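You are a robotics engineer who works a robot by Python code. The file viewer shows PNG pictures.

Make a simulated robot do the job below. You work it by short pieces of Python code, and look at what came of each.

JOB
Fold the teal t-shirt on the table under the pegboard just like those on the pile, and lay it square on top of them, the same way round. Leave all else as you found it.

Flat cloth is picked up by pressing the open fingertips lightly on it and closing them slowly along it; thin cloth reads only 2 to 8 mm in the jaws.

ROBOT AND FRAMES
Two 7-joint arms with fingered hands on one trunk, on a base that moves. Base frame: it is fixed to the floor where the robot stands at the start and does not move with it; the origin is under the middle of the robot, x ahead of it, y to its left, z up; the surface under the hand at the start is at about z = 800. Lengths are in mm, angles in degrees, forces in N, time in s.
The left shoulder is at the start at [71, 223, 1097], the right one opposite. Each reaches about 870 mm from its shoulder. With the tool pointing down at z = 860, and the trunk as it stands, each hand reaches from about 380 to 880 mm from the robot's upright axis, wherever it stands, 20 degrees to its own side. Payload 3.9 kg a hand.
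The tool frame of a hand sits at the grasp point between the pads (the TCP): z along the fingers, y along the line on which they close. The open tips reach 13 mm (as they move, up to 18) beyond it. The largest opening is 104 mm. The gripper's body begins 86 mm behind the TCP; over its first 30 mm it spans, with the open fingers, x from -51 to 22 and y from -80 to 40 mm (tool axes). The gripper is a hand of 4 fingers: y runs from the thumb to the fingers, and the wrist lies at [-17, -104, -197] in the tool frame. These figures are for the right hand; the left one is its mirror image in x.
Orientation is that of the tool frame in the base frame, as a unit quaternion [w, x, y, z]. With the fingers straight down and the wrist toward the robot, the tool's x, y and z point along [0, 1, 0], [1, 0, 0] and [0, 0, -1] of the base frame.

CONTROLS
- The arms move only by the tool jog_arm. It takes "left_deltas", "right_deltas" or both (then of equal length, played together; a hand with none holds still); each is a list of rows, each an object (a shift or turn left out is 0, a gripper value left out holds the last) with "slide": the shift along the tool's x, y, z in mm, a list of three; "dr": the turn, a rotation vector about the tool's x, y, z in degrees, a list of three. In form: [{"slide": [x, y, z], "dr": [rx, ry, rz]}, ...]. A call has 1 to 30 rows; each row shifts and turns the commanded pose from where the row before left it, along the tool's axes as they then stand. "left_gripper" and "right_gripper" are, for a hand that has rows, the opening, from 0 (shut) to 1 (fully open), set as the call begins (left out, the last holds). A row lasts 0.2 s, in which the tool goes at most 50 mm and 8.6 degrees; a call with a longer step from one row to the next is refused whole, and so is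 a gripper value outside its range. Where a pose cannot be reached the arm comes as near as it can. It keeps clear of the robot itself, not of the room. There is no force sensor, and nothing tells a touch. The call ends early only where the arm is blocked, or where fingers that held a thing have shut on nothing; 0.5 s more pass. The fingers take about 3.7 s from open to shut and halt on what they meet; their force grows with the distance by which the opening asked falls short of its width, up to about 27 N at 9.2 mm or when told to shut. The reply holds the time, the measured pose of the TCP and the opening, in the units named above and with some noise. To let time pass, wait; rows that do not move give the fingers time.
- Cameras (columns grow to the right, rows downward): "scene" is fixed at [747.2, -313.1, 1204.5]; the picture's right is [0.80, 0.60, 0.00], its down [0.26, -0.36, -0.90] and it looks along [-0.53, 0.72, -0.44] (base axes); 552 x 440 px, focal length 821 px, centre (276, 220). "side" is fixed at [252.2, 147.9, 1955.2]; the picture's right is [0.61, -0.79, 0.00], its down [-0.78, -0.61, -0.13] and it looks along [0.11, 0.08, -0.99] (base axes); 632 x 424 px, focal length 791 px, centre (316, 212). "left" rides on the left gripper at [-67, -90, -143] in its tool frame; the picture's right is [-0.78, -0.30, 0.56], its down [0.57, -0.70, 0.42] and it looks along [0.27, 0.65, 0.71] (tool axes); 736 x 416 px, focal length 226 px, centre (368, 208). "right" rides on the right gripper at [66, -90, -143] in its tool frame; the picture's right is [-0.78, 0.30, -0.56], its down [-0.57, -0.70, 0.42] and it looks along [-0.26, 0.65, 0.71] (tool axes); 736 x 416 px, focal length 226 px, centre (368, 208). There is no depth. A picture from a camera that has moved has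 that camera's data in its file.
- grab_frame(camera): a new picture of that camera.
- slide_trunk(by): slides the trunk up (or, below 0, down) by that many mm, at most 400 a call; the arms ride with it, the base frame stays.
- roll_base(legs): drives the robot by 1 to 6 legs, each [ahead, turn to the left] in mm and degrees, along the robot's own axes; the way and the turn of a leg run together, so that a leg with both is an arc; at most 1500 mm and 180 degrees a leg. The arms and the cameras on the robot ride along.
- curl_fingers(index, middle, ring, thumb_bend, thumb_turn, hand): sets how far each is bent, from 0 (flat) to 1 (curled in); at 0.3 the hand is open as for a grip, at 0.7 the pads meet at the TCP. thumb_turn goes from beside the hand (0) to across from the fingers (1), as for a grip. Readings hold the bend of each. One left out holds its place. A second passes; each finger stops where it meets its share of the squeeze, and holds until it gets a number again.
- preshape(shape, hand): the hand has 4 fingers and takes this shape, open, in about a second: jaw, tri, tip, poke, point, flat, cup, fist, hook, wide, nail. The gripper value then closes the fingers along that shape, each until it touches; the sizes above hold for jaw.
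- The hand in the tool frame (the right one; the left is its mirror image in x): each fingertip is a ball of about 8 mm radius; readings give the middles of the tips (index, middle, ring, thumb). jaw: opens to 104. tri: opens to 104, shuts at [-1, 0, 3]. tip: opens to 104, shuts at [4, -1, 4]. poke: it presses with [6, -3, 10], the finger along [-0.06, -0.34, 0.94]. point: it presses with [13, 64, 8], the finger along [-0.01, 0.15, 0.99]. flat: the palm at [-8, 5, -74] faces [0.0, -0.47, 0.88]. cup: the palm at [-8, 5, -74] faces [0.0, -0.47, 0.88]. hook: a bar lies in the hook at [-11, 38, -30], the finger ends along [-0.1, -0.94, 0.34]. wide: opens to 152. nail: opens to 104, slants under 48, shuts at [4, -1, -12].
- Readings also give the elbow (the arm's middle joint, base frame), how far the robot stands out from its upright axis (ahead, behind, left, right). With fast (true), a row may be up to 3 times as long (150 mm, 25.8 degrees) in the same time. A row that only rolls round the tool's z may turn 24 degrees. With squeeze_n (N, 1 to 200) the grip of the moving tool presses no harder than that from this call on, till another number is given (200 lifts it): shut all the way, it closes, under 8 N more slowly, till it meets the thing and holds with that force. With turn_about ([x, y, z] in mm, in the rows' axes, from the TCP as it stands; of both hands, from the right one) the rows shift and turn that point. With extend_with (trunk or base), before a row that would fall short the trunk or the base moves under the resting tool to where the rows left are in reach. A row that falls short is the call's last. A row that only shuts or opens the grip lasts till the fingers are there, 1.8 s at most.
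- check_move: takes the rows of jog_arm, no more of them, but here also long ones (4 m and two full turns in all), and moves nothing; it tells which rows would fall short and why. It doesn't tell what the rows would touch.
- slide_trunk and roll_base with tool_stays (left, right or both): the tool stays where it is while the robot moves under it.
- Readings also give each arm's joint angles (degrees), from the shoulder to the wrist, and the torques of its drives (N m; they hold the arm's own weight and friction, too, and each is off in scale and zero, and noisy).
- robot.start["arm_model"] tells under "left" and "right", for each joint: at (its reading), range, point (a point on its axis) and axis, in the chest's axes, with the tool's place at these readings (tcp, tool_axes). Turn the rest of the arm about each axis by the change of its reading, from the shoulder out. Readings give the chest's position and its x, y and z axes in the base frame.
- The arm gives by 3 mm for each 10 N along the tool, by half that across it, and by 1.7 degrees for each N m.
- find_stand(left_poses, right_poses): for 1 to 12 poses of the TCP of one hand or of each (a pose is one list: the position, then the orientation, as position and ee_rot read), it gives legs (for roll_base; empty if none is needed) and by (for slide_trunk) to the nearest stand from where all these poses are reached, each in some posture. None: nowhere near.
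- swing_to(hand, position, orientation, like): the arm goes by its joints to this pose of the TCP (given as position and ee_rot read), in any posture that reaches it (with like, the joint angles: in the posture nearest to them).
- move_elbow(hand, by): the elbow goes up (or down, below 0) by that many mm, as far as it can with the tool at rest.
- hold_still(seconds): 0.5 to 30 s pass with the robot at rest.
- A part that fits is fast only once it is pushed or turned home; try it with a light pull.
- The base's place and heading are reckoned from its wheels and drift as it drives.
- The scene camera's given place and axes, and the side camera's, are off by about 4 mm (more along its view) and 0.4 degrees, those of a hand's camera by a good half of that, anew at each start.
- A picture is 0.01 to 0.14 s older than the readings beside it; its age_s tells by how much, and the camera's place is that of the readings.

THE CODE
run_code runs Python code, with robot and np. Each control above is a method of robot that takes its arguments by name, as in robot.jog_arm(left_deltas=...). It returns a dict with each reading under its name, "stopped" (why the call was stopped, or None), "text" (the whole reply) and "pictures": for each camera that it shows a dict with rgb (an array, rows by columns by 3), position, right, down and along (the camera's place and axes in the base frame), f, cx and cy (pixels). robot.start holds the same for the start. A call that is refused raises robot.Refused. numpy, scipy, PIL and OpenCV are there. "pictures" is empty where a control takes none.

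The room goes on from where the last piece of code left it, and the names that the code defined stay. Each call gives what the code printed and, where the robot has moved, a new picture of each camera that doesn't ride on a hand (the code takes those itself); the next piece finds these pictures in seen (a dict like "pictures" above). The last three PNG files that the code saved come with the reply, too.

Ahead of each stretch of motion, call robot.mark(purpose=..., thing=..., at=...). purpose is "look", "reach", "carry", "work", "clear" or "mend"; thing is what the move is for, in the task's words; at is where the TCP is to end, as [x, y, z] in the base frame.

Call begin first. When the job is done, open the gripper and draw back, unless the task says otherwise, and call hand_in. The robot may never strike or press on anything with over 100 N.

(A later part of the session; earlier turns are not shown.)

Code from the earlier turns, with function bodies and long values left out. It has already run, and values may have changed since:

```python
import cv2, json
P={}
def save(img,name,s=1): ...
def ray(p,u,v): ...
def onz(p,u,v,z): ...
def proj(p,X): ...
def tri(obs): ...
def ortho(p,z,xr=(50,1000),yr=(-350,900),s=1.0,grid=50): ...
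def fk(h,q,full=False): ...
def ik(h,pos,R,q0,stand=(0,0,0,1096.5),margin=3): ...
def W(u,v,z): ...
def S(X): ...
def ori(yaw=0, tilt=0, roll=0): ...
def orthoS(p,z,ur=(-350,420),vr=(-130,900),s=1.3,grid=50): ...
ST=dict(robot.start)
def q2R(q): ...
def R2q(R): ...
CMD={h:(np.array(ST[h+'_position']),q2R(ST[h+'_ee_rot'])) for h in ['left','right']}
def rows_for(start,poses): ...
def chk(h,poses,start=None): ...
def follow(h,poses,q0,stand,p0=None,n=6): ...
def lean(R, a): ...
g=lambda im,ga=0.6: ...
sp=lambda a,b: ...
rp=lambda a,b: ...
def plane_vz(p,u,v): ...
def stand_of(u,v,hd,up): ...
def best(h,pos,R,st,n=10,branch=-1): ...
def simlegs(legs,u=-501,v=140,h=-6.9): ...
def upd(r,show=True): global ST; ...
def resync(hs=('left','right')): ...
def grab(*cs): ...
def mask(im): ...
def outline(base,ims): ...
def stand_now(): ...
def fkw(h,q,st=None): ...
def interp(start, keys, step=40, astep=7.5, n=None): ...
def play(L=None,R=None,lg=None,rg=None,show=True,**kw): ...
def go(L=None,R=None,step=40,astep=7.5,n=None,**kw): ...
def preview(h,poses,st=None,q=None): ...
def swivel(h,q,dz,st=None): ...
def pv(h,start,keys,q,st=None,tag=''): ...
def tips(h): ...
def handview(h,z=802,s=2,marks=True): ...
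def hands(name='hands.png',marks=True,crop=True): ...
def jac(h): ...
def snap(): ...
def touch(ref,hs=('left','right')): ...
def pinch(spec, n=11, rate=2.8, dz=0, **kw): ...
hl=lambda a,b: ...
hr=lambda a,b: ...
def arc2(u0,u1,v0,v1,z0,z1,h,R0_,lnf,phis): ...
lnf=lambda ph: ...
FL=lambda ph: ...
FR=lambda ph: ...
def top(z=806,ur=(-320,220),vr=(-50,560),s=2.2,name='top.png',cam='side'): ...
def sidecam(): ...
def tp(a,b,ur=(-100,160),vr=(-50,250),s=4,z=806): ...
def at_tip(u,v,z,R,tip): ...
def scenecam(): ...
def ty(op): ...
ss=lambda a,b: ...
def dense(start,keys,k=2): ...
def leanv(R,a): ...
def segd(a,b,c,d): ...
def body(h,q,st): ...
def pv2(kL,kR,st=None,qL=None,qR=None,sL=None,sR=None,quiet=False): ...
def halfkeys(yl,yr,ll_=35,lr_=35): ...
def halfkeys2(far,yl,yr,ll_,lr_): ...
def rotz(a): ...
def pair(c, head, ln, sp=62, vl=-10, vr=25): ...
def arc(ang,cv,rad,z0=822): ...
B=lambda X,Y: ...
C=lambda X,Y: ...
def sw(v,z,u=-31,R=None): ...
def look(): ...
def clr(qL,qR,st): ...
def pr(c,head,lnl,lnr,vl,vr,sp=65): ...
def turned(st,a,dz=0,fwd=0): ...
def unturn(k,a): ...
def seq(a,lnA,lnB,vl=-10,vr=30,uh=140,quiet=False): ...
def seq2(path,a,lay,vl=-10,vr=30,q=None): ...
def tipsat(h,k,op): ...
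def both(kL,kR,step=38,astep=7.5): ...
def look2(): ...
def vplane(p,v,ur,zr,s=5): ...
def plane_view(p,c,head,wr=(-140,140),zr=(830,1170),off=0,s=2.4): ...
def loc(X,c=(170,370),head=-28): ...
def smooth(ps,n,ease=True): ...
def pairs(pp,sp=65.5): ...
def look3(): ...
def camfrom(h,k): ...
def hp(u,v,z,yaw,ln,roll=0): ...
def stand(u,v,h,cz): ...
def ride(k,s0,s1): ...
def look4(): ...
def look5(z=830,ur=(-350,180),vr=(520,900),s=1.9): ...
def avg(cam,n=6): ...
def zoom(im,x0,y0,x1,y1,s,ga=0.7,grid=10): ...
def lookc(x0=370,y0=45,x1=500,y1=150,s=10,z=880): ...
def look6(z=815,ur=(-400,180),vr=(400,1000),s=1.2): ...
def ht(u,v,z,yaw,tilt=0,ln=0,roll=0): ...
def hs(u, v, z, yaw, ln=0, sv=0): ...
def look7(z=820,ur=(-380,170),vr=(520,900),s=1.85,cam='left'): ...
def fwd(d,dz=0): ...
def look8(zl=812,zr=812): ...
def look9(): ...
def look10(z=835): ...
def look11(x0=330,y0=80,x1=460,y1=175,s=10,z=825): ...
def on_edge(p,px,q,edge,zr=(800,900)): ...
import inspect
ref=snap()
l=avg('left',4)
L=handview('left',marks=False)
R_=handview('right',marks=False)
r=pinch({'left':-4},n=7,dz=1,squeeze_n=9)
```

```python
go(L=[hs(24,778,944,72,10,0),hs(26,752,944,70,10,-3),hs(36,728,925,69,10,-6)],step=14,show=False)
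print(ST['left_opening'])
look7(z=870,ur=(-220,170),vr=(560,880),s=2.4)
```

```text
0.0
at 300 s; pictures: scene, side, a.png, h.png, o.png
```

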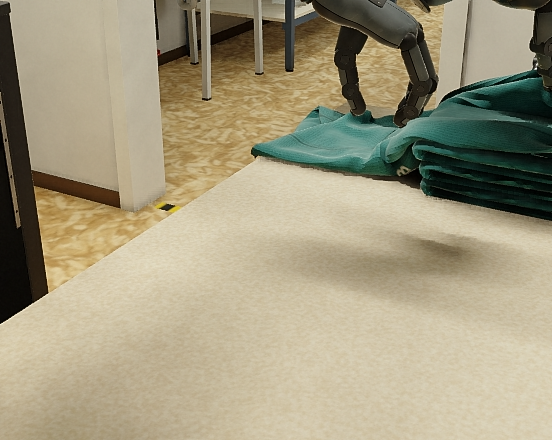

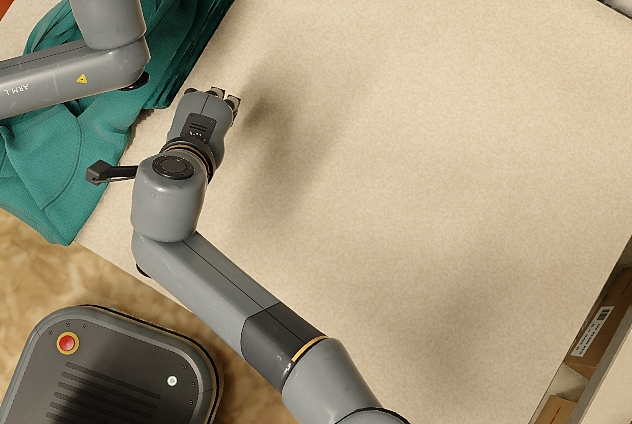

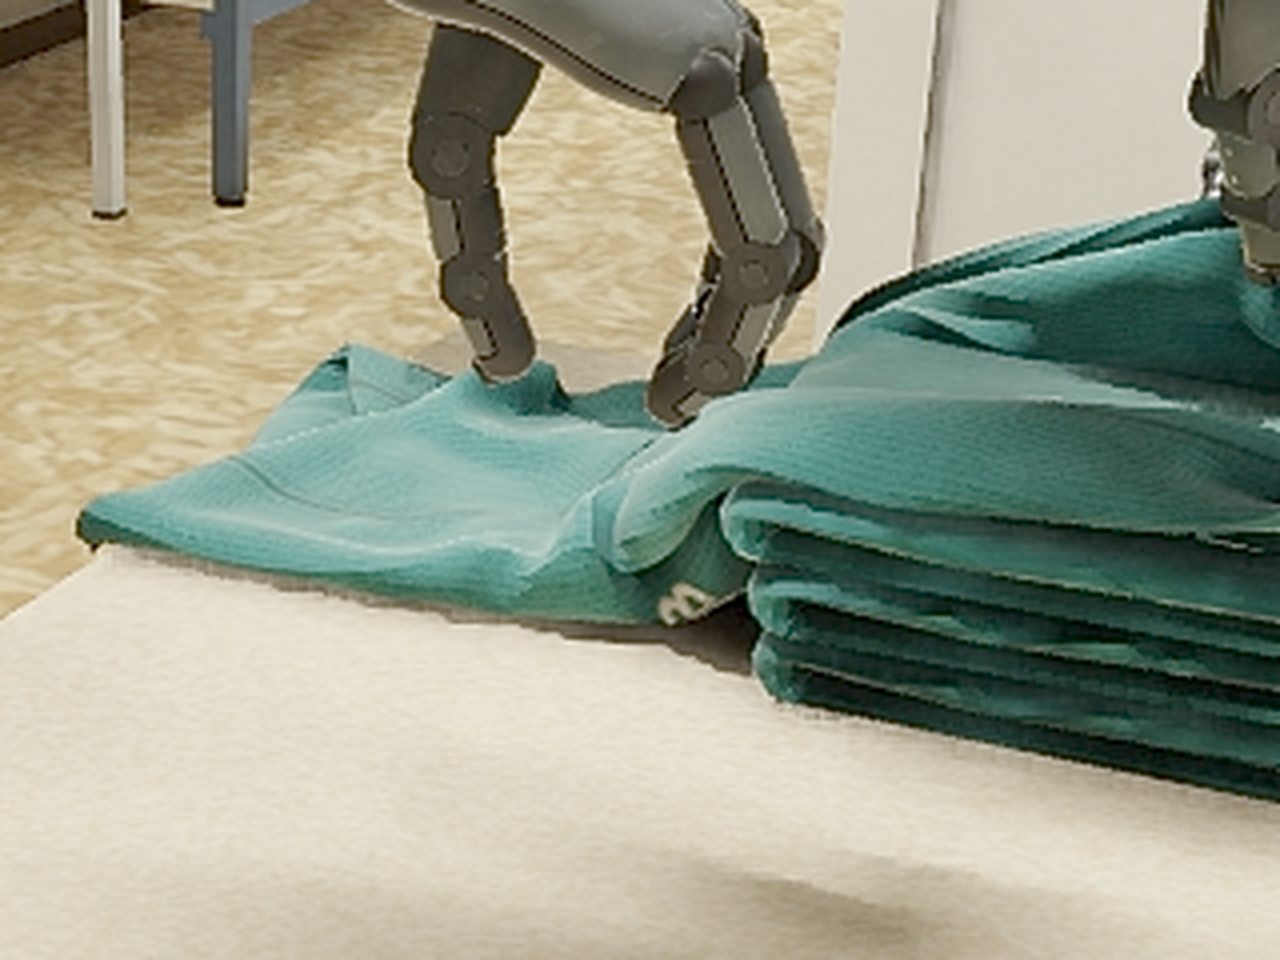

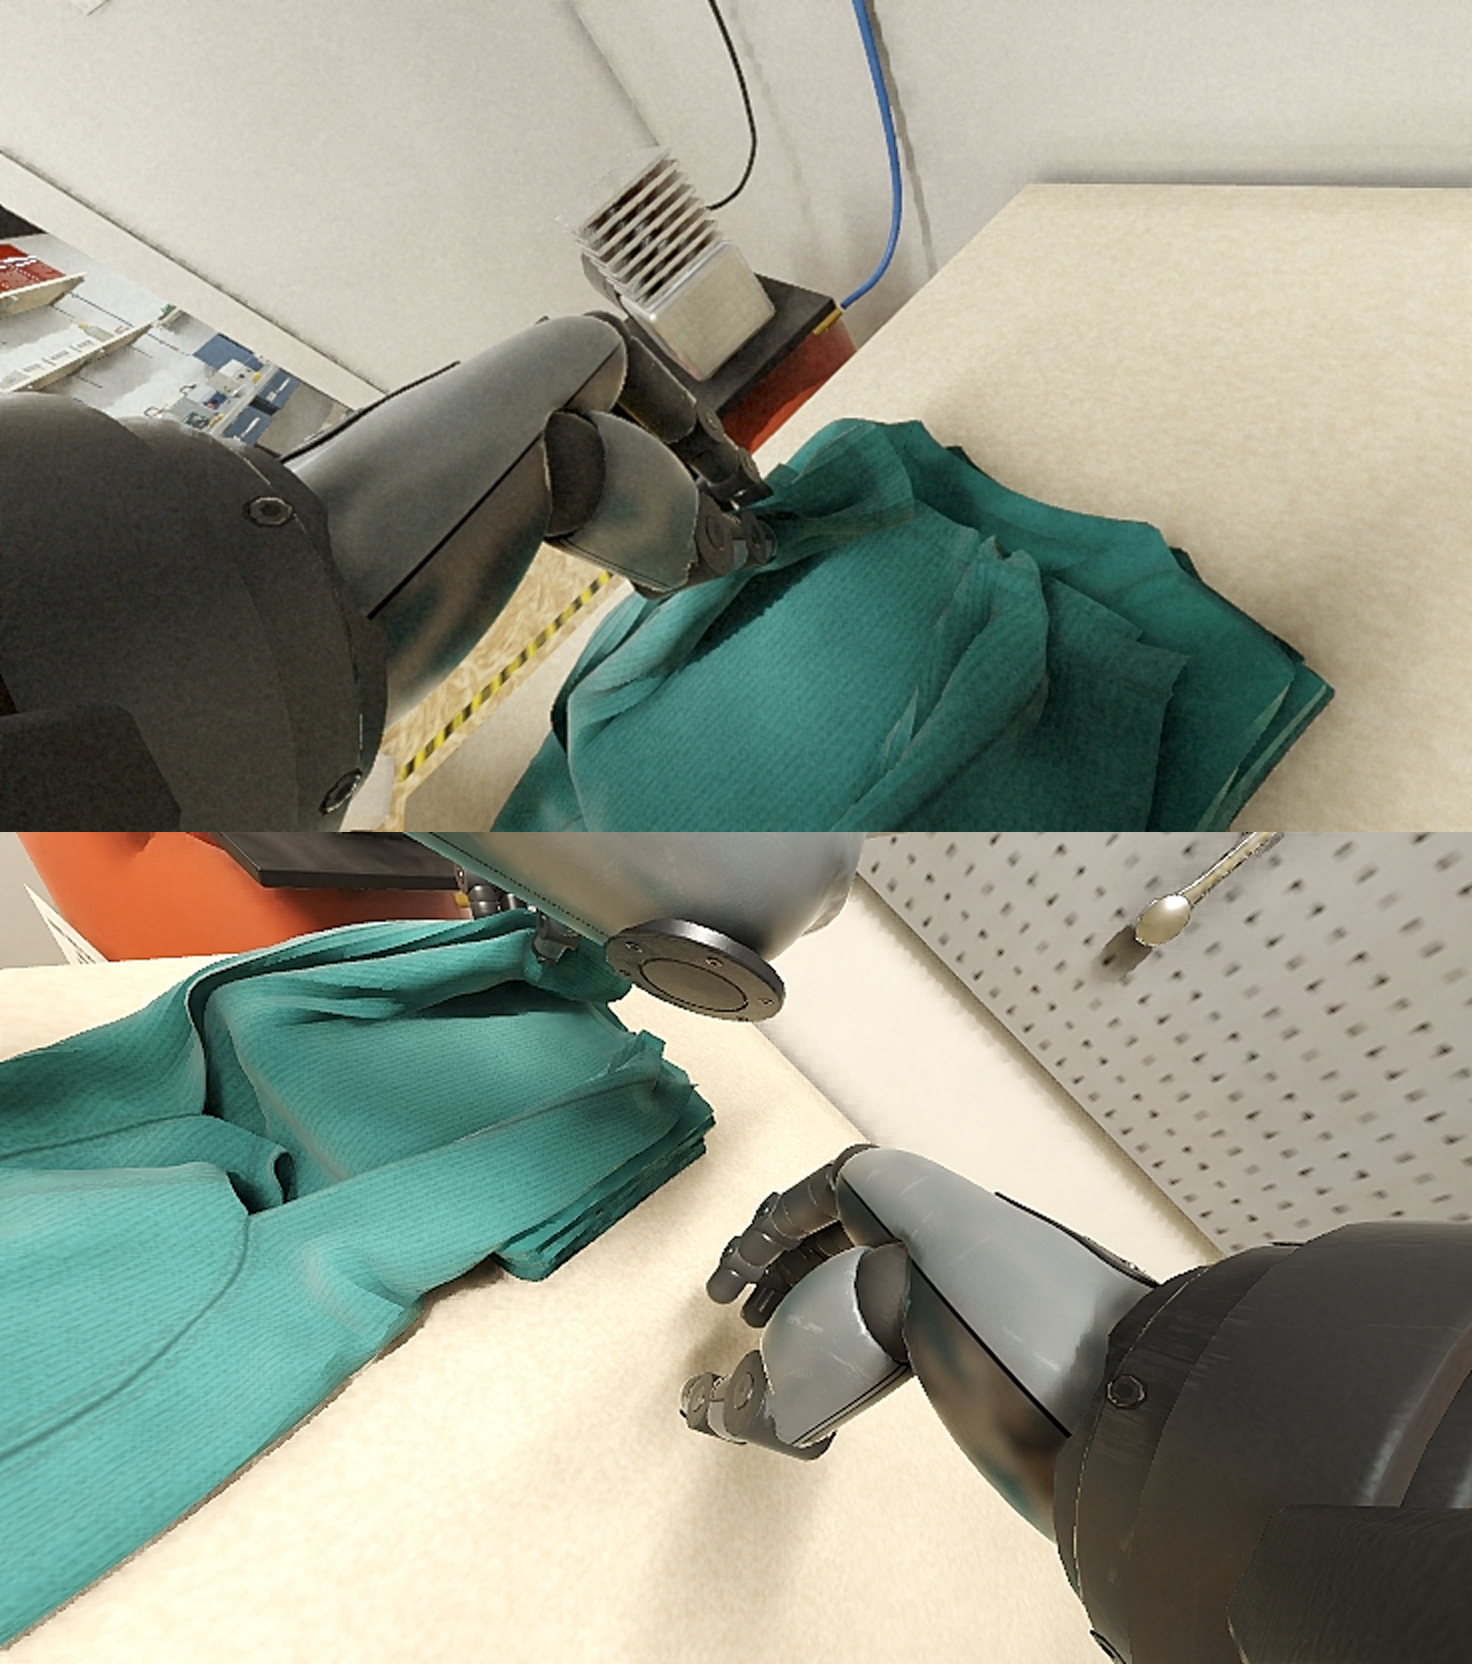

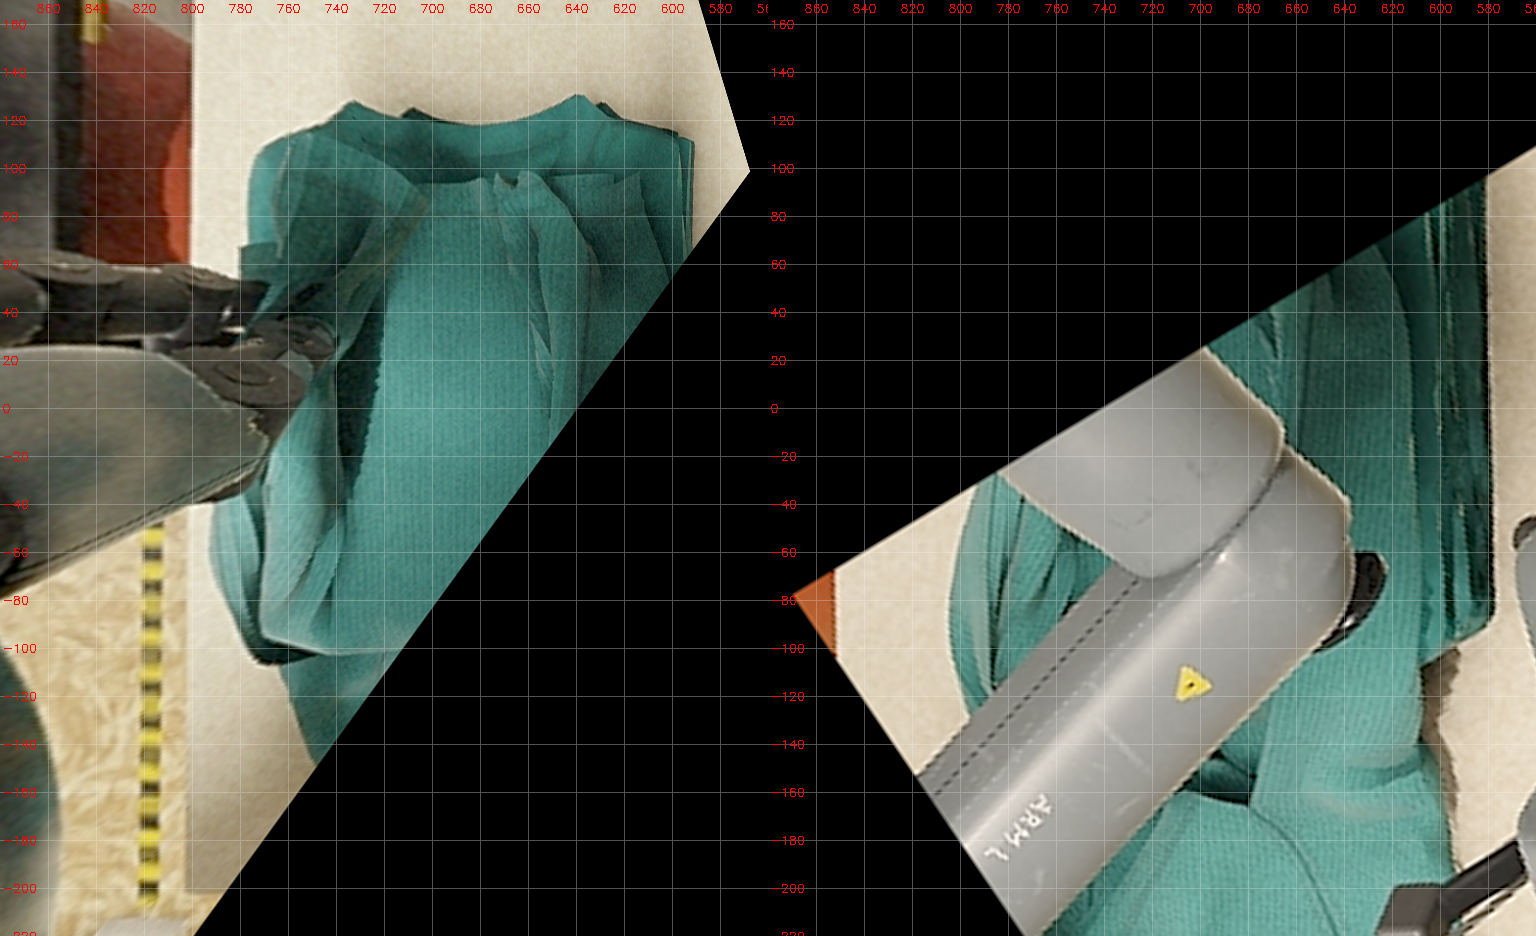

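```python
kL=[hs(46,718,903,68,10,-8),hs(48,716,890,68,10,-8)]
k2=[hs(44,718,930,70,8,-5),hs(-30,750,945,80,5,0),hs(-80,780,935,84,0,0)]
pv2(kL+k2,[CMD['right']]*5)
```

```text
[ 46. 718. 903.] [-100.  500.  935.] err 0 0 marg (22, 6) (14, 4) clear 60 elL [-347.  771. 1097.] elR [-317.  133. 1234.] minv 133
[ 48. 716. 890.] [-100.  500.  935.] err 0 0 marg (25, 6) (14, 4) clear 52 elL [-348.  762. 1095.] elR [-317.  133. 1234.] minv 133
[ 44. 718. 930.] [-100.  500.  935.] err 0 0 marg (19, 6) (14, 4) clear 69 elL [-343.  774. 1109.] elR [-317.  133. 1234.] minv 133
[-30. 750. 945.] [-100.  500.  935.] err 0 0 marg (3, 6) (14, 4) clear 90 elL [-365.  852. 1096.] elR [-317.  133. 1234.] minv 133
[-80. 780. 935.] [-100.  500.  935.] err 0 0 marg (3, 6) (14, 4) clear 104 elL [-374.  907. 1144.] elR [-317.  133. 1234.] minv 133
at 300 s; pictures: none, as the robot has not moved
```

```python
for y,l,s in[(70,0,0),(70,-10,0),(70,0,10),(70,10,10),(80,0,10),(80,-10,10),(60,0,0),(70,10,0)]:
    print(y,l,s,end=' ');pv2([hs(-85,782,880,y,l,s)],[CMD['right']])
go(L=kL,step=14,show=False)
robot.mark(purpose='clear',thing='left side flap of the teal t-shirt',at=W(30,722,935).tolist())
play(L=[CMD['left']]*3,lg=0.25,show=False)
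go(L=[hs(46,717,915,68,10,-8),hs(20,730,945,70,5,0)],step=20,show=False)
look7(z=870,ur=(-220,170),vr=(560,880),s=2.4)
```

```text
70 0 0 [-85. 782. 880.] [-100.  500.  935.] err 0 0 marg (6, 6) (14, 4) clear 87 elL [-418.  894. 1043.] elR [-317.  133. 1234.] minv 132
70 -10 0 [-85. 782. 880.] [-100.  500.  935.] err 0 0 marg (3, 6) (14, 4) clear 90 elL [-395.  881. 1065.] elR [-317.  133. 1234.] minv 132
70 0 10 [-85. 782. 880.] [-100.  500.  935.] err 0 0 marg (10, 6) (14, 4) clear 95 elL [-432.  906. 1037.] elR [-317.  133. 1234.] minv 132
70 10 10 [-85. 782. 880.] [-100.  500.  935.] err 0 0 marg (15, 6) (14, 4) clear 91 elL [-454.  920. 1027.] elR [-317.  133. 1234.] minv 132
80 0 10 [-85. 782. 880.] [-100.  500.  935.] err 0 0 marg (4, 6) (14, 4) clear 94 elL [-421.  887. 1034.] elR [-317.  133. 1234.] minv 132
80 -10 10 [-85. 782. 880.] [-100.  500.  935.] err 0 0 marg (3, 6) (14, 4) clear 94 elL [-393.  884. 1069.] elR [-317.  133. 1234.] minv 132
60 0 0 [-85. 782. 880.] [-100.  500.  935.] err 0 0 marg (11, 6) (14, 4) clear 87 elL [-428.  913. 1048.] elR [-317.  133. 1234.] minv 132
70 10 0 [-85. 782. 880.] [-100.  500.  935.] err 0 0 marg (10, 6) (14, 4) clear 78 elL [-438.  911. 1034.] elR [-317.  133. 1234.] minv 132
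at 304 s; pictures: scene, side, a.png, h.png, o.png
```

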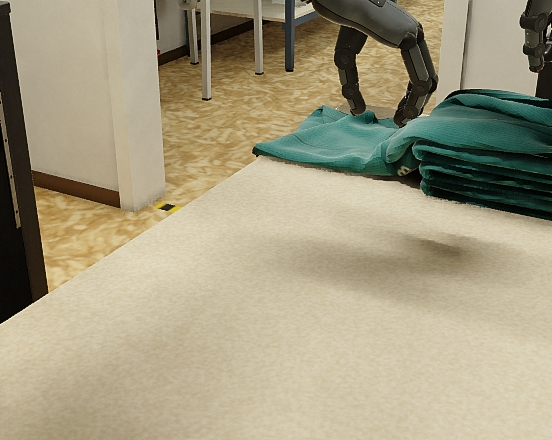

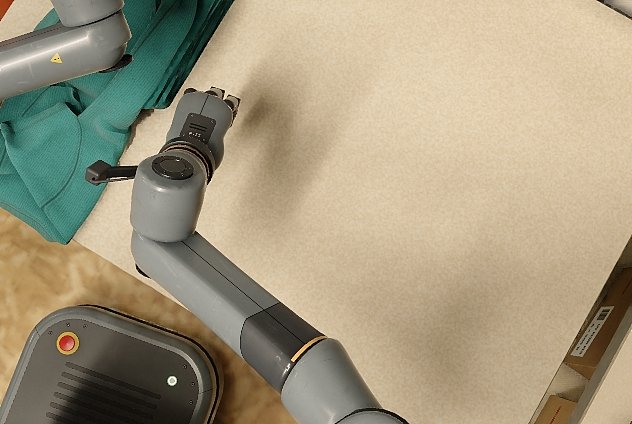

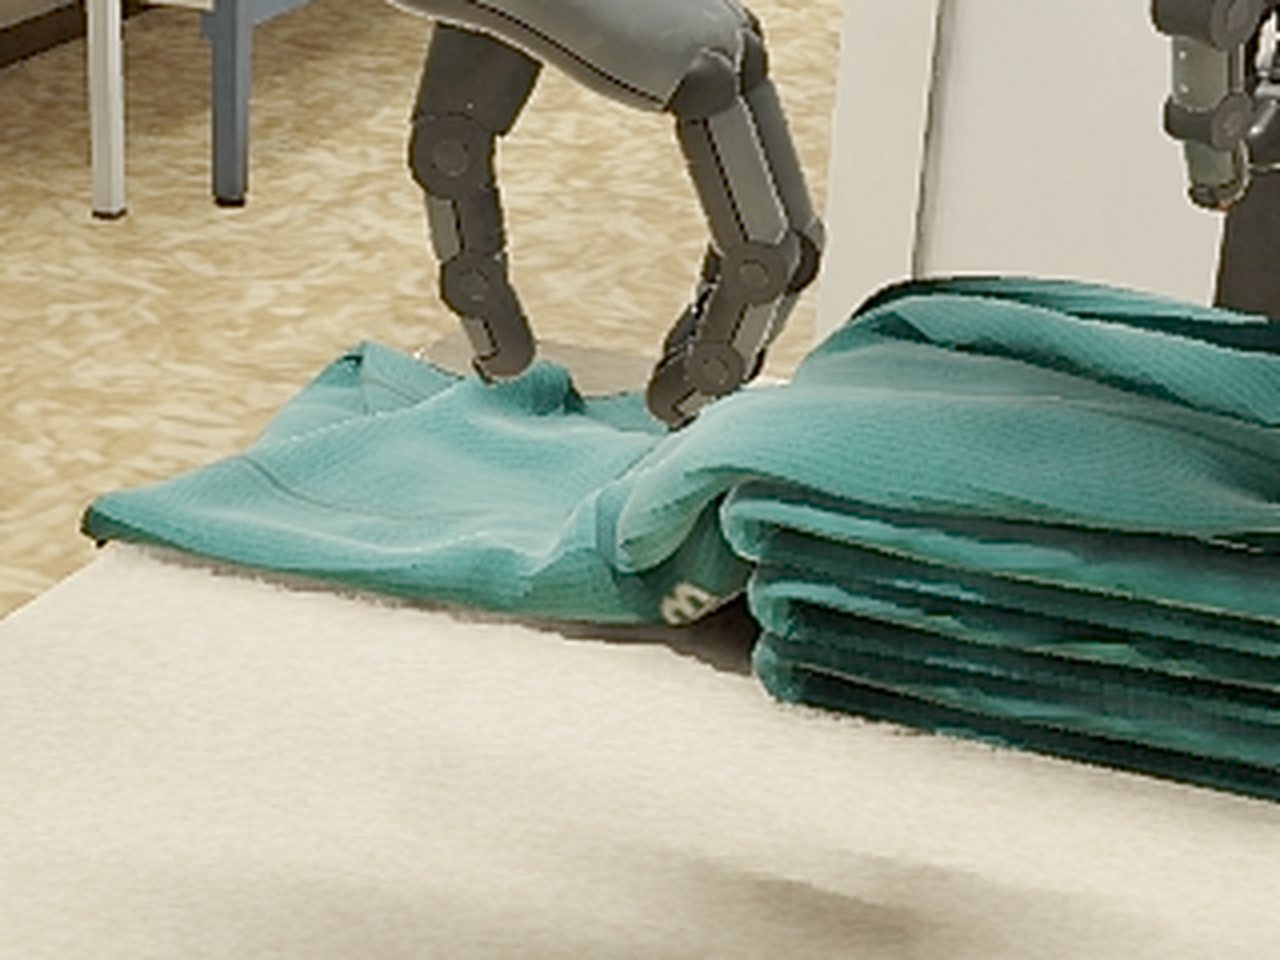

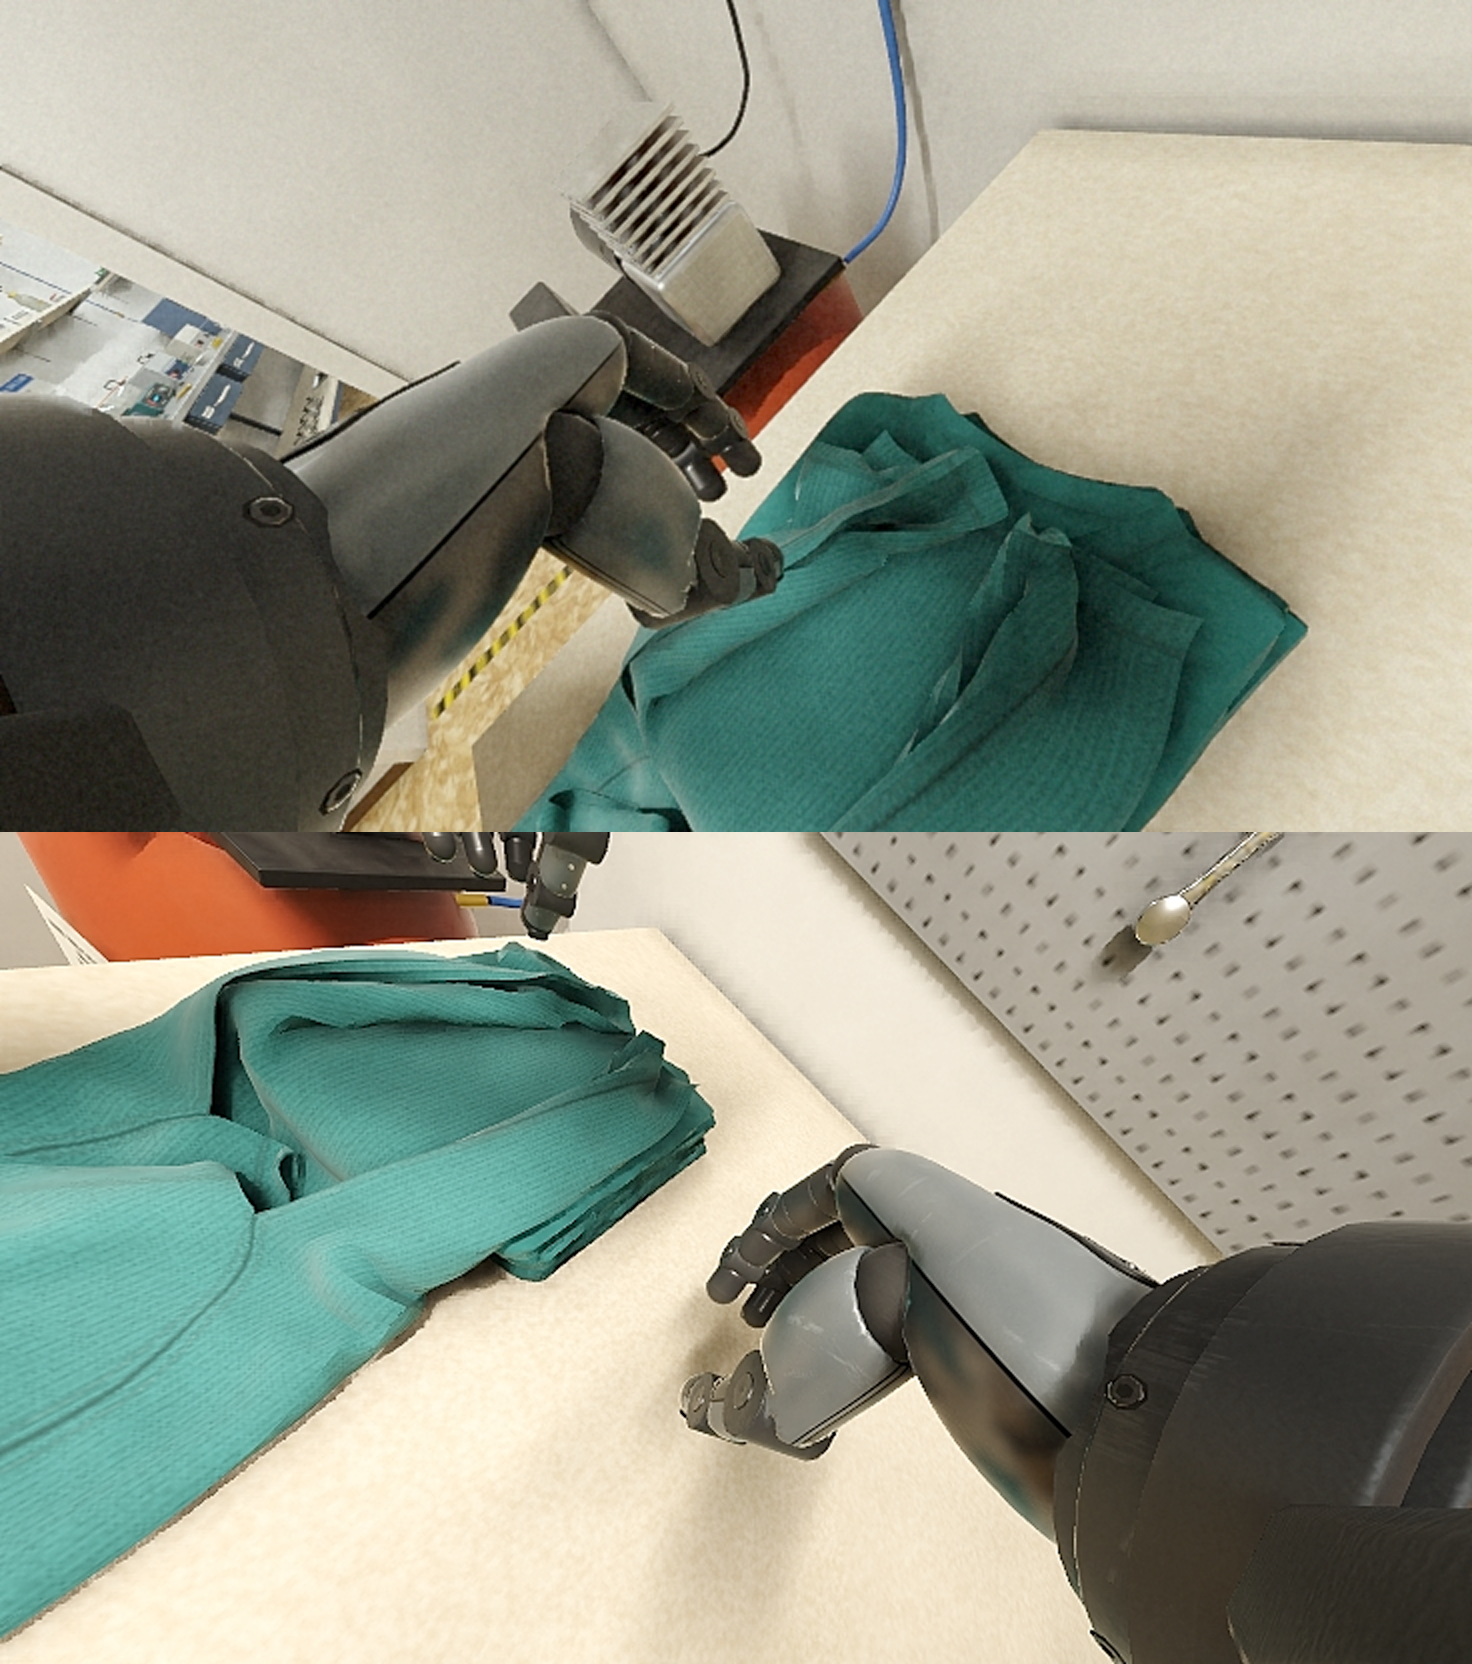

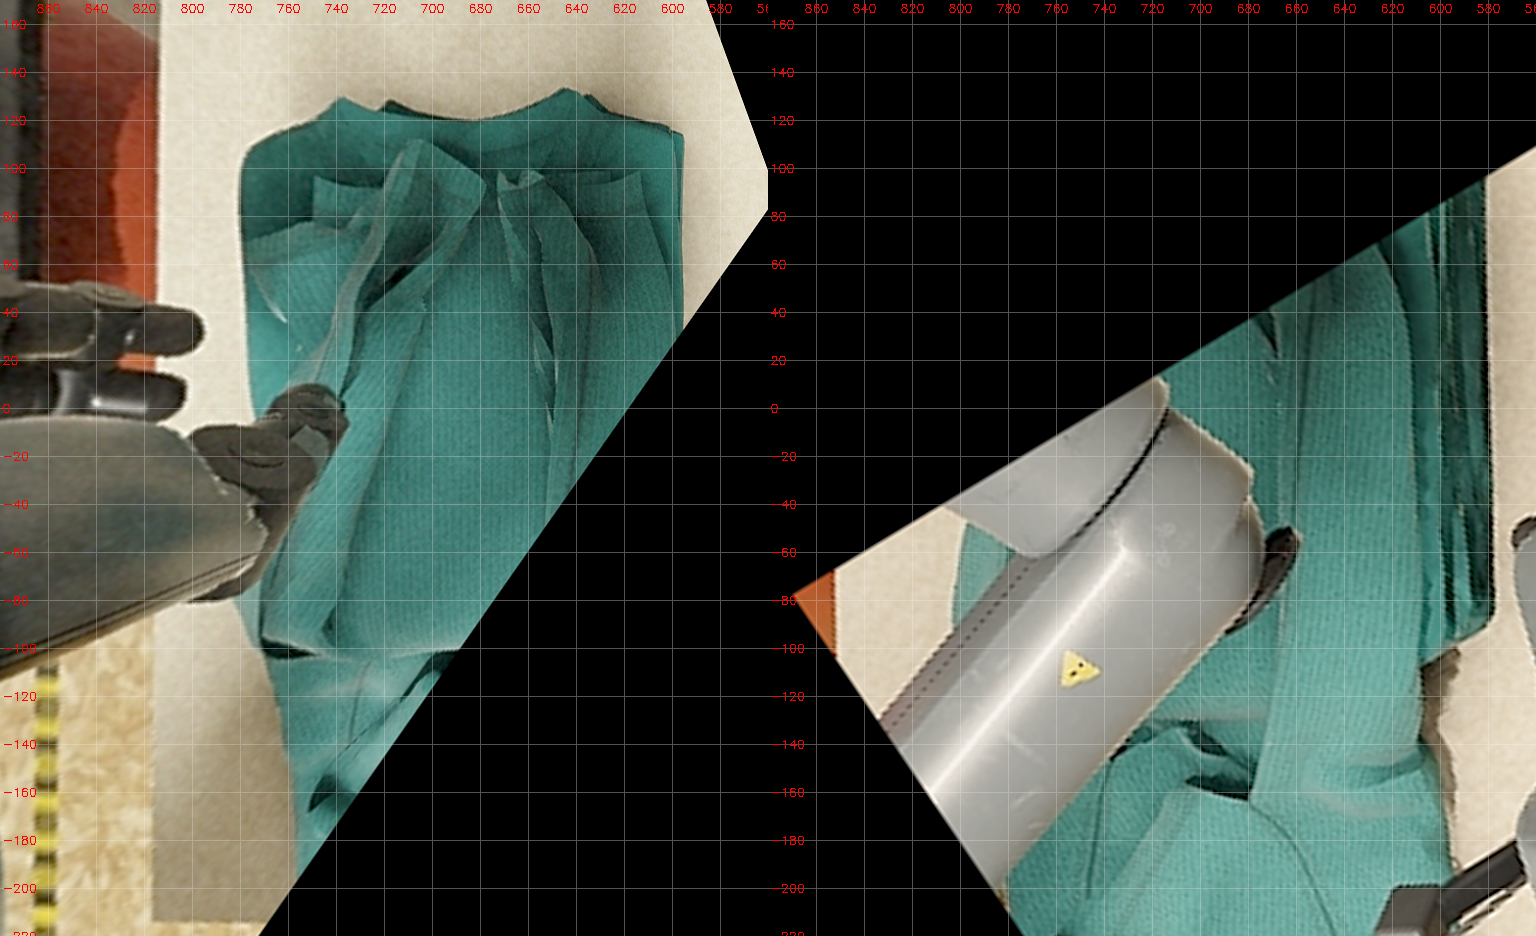

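```python
L=handview('left',marks=False);R_=handview('right',marks=False)
save(g(zoom(P['left']['rgb'],260,280,400,416,8),0.7),'a.png')
save(g(zoom(P['right']['rgb'],50,45,210,175,8),1.0),'h.png')
X,e=tri([(P['left'],625/2,672/2),(P['right'],220/2,150/2)]);print(S(X).round(),e)
X,e=tri([(P['left'],655/2,768/2),(P['right'],213/2,282/2)]);print(S(X).round(),e)
```

```text
[-104.  775.  867.] [array([-3.3, -1.5]), array([5. , 4.6])]
[-136.  743.  827.] [array([-3.5, -1.8]), array([5.6, 3.7])]
at 304 s; pictures: a.png, h.png
```

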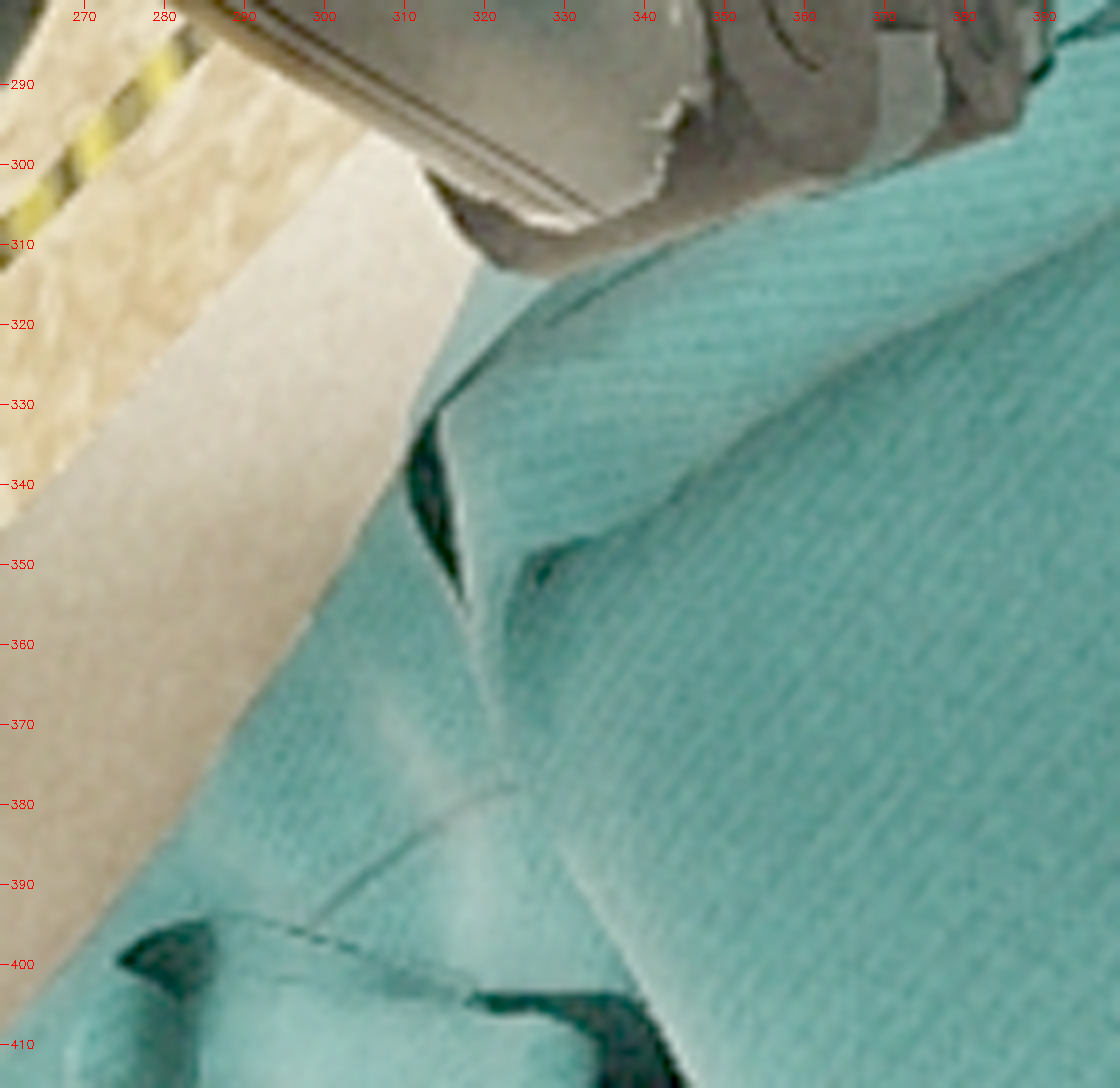

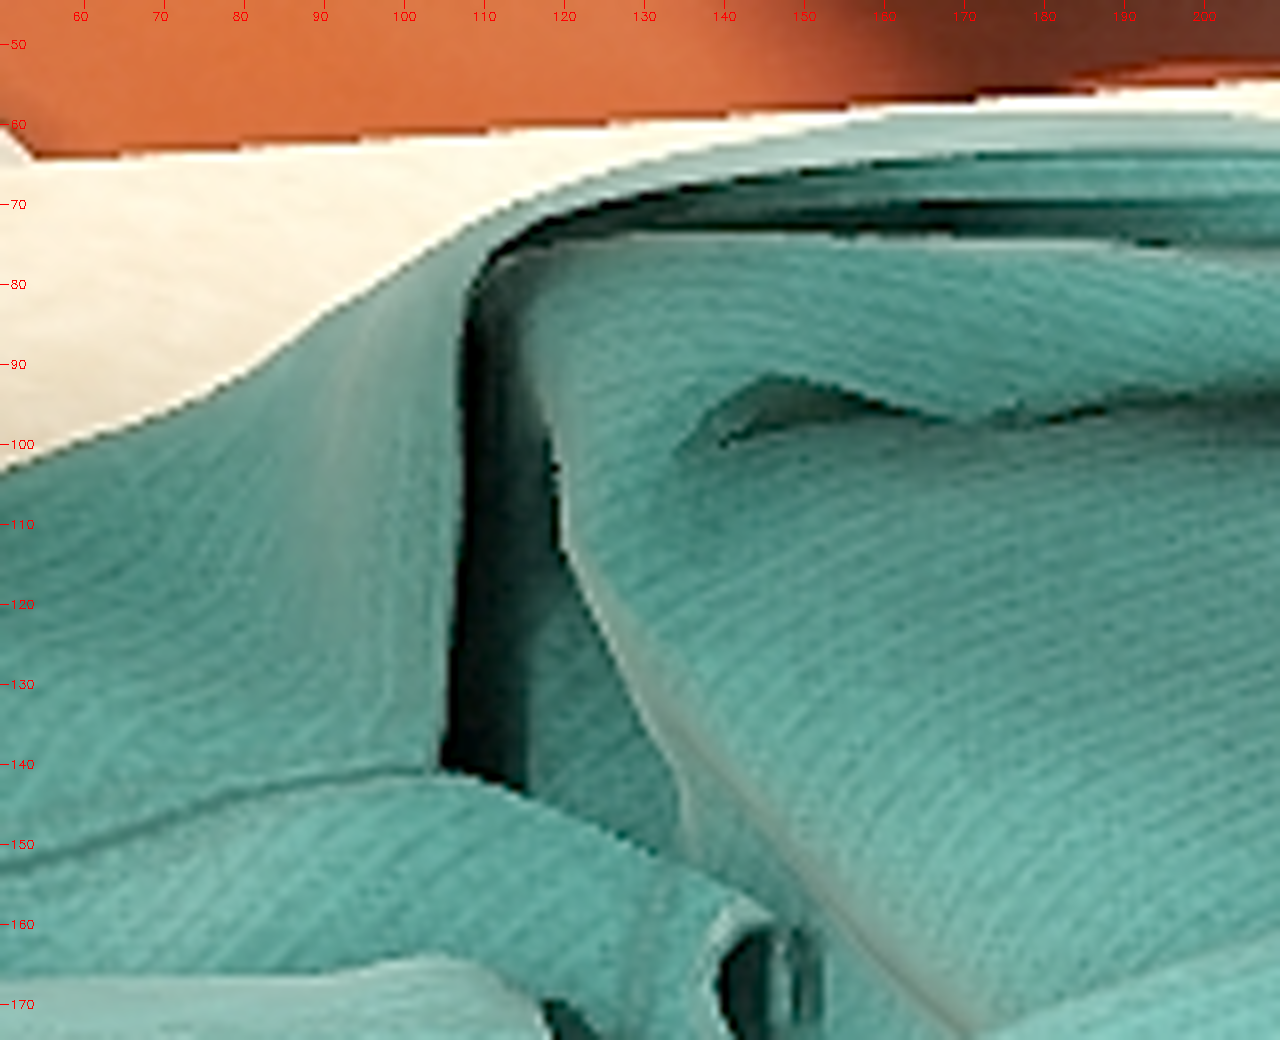

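```python
k=[hs(-50,768,935,70,10,6),hs(-82,780,902,70,10,8)]
pv2(k+[hs(-82,780,880,70,10,8),hs(-84,735,895,70,10,4),hs(-84,730,884,70,10,4)],[CMD['right']]*5)
robot.mark(purpose='reach',thing='left side flap of the teal t-shirt',at=W(-82,780,880).tolist())
go(L=k,step=25,lg=0.3,show=False)
lookc(400,45,552,160,9)
save(g(zoom(P['right']['rgb'],50,20,230,175,7),1.0),'o.png')
```

```text
[-50. 768. 935.] [-100.  500.  935.] err 0 0 marg (9, 6) (14, 4) clear 106 elL [-411.  897. 1054.] elR [-318.  133. 1233.] minv 132
[-82. 780. 902.] [-100.  500.  935.] err 0 0 marg (11, 6) (14, 4) clear 108 elL [-444.  917. 1033.] elR [-318.  133. 1233.] minv 133
[-82. 780. 880.] [-100.  500.  935.] err 0 0 marg (14, 6) (14, 4) clear 111 elL [-448.  916. 1028.] elR [-318.  133. 1233.] minv 133
[-84. 735. 895.] [-100.  500.  935.] err 0 0 marg (7, 6) (14, 4) clear 53 elL [-424.  887. 1030.] elR [-318.  133. 1233.] minv 133
[-84. 730. 884.] [-100.  500.  935.] err 0 0 marg (8, 6) (14, 4) clear 49 elL [-425.  883. 1026.] elR [-318.  133. 1233.] minv 133
left [[-66.0, 799.0, 898.0], [-85.0, 805.0, 894.0], [-104.0, 814.0, 893.0], [-90.0, 758.0, 900.0]]
right [[-80.0, 515.0, 931.0], [-75.0, 495.0, 930.0], [-69.0, 475.0, 933.0], [-125.0, 495.0, 931.0]]
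at 306 s; pictures: scene, side, a.png, h.png, o.png
```

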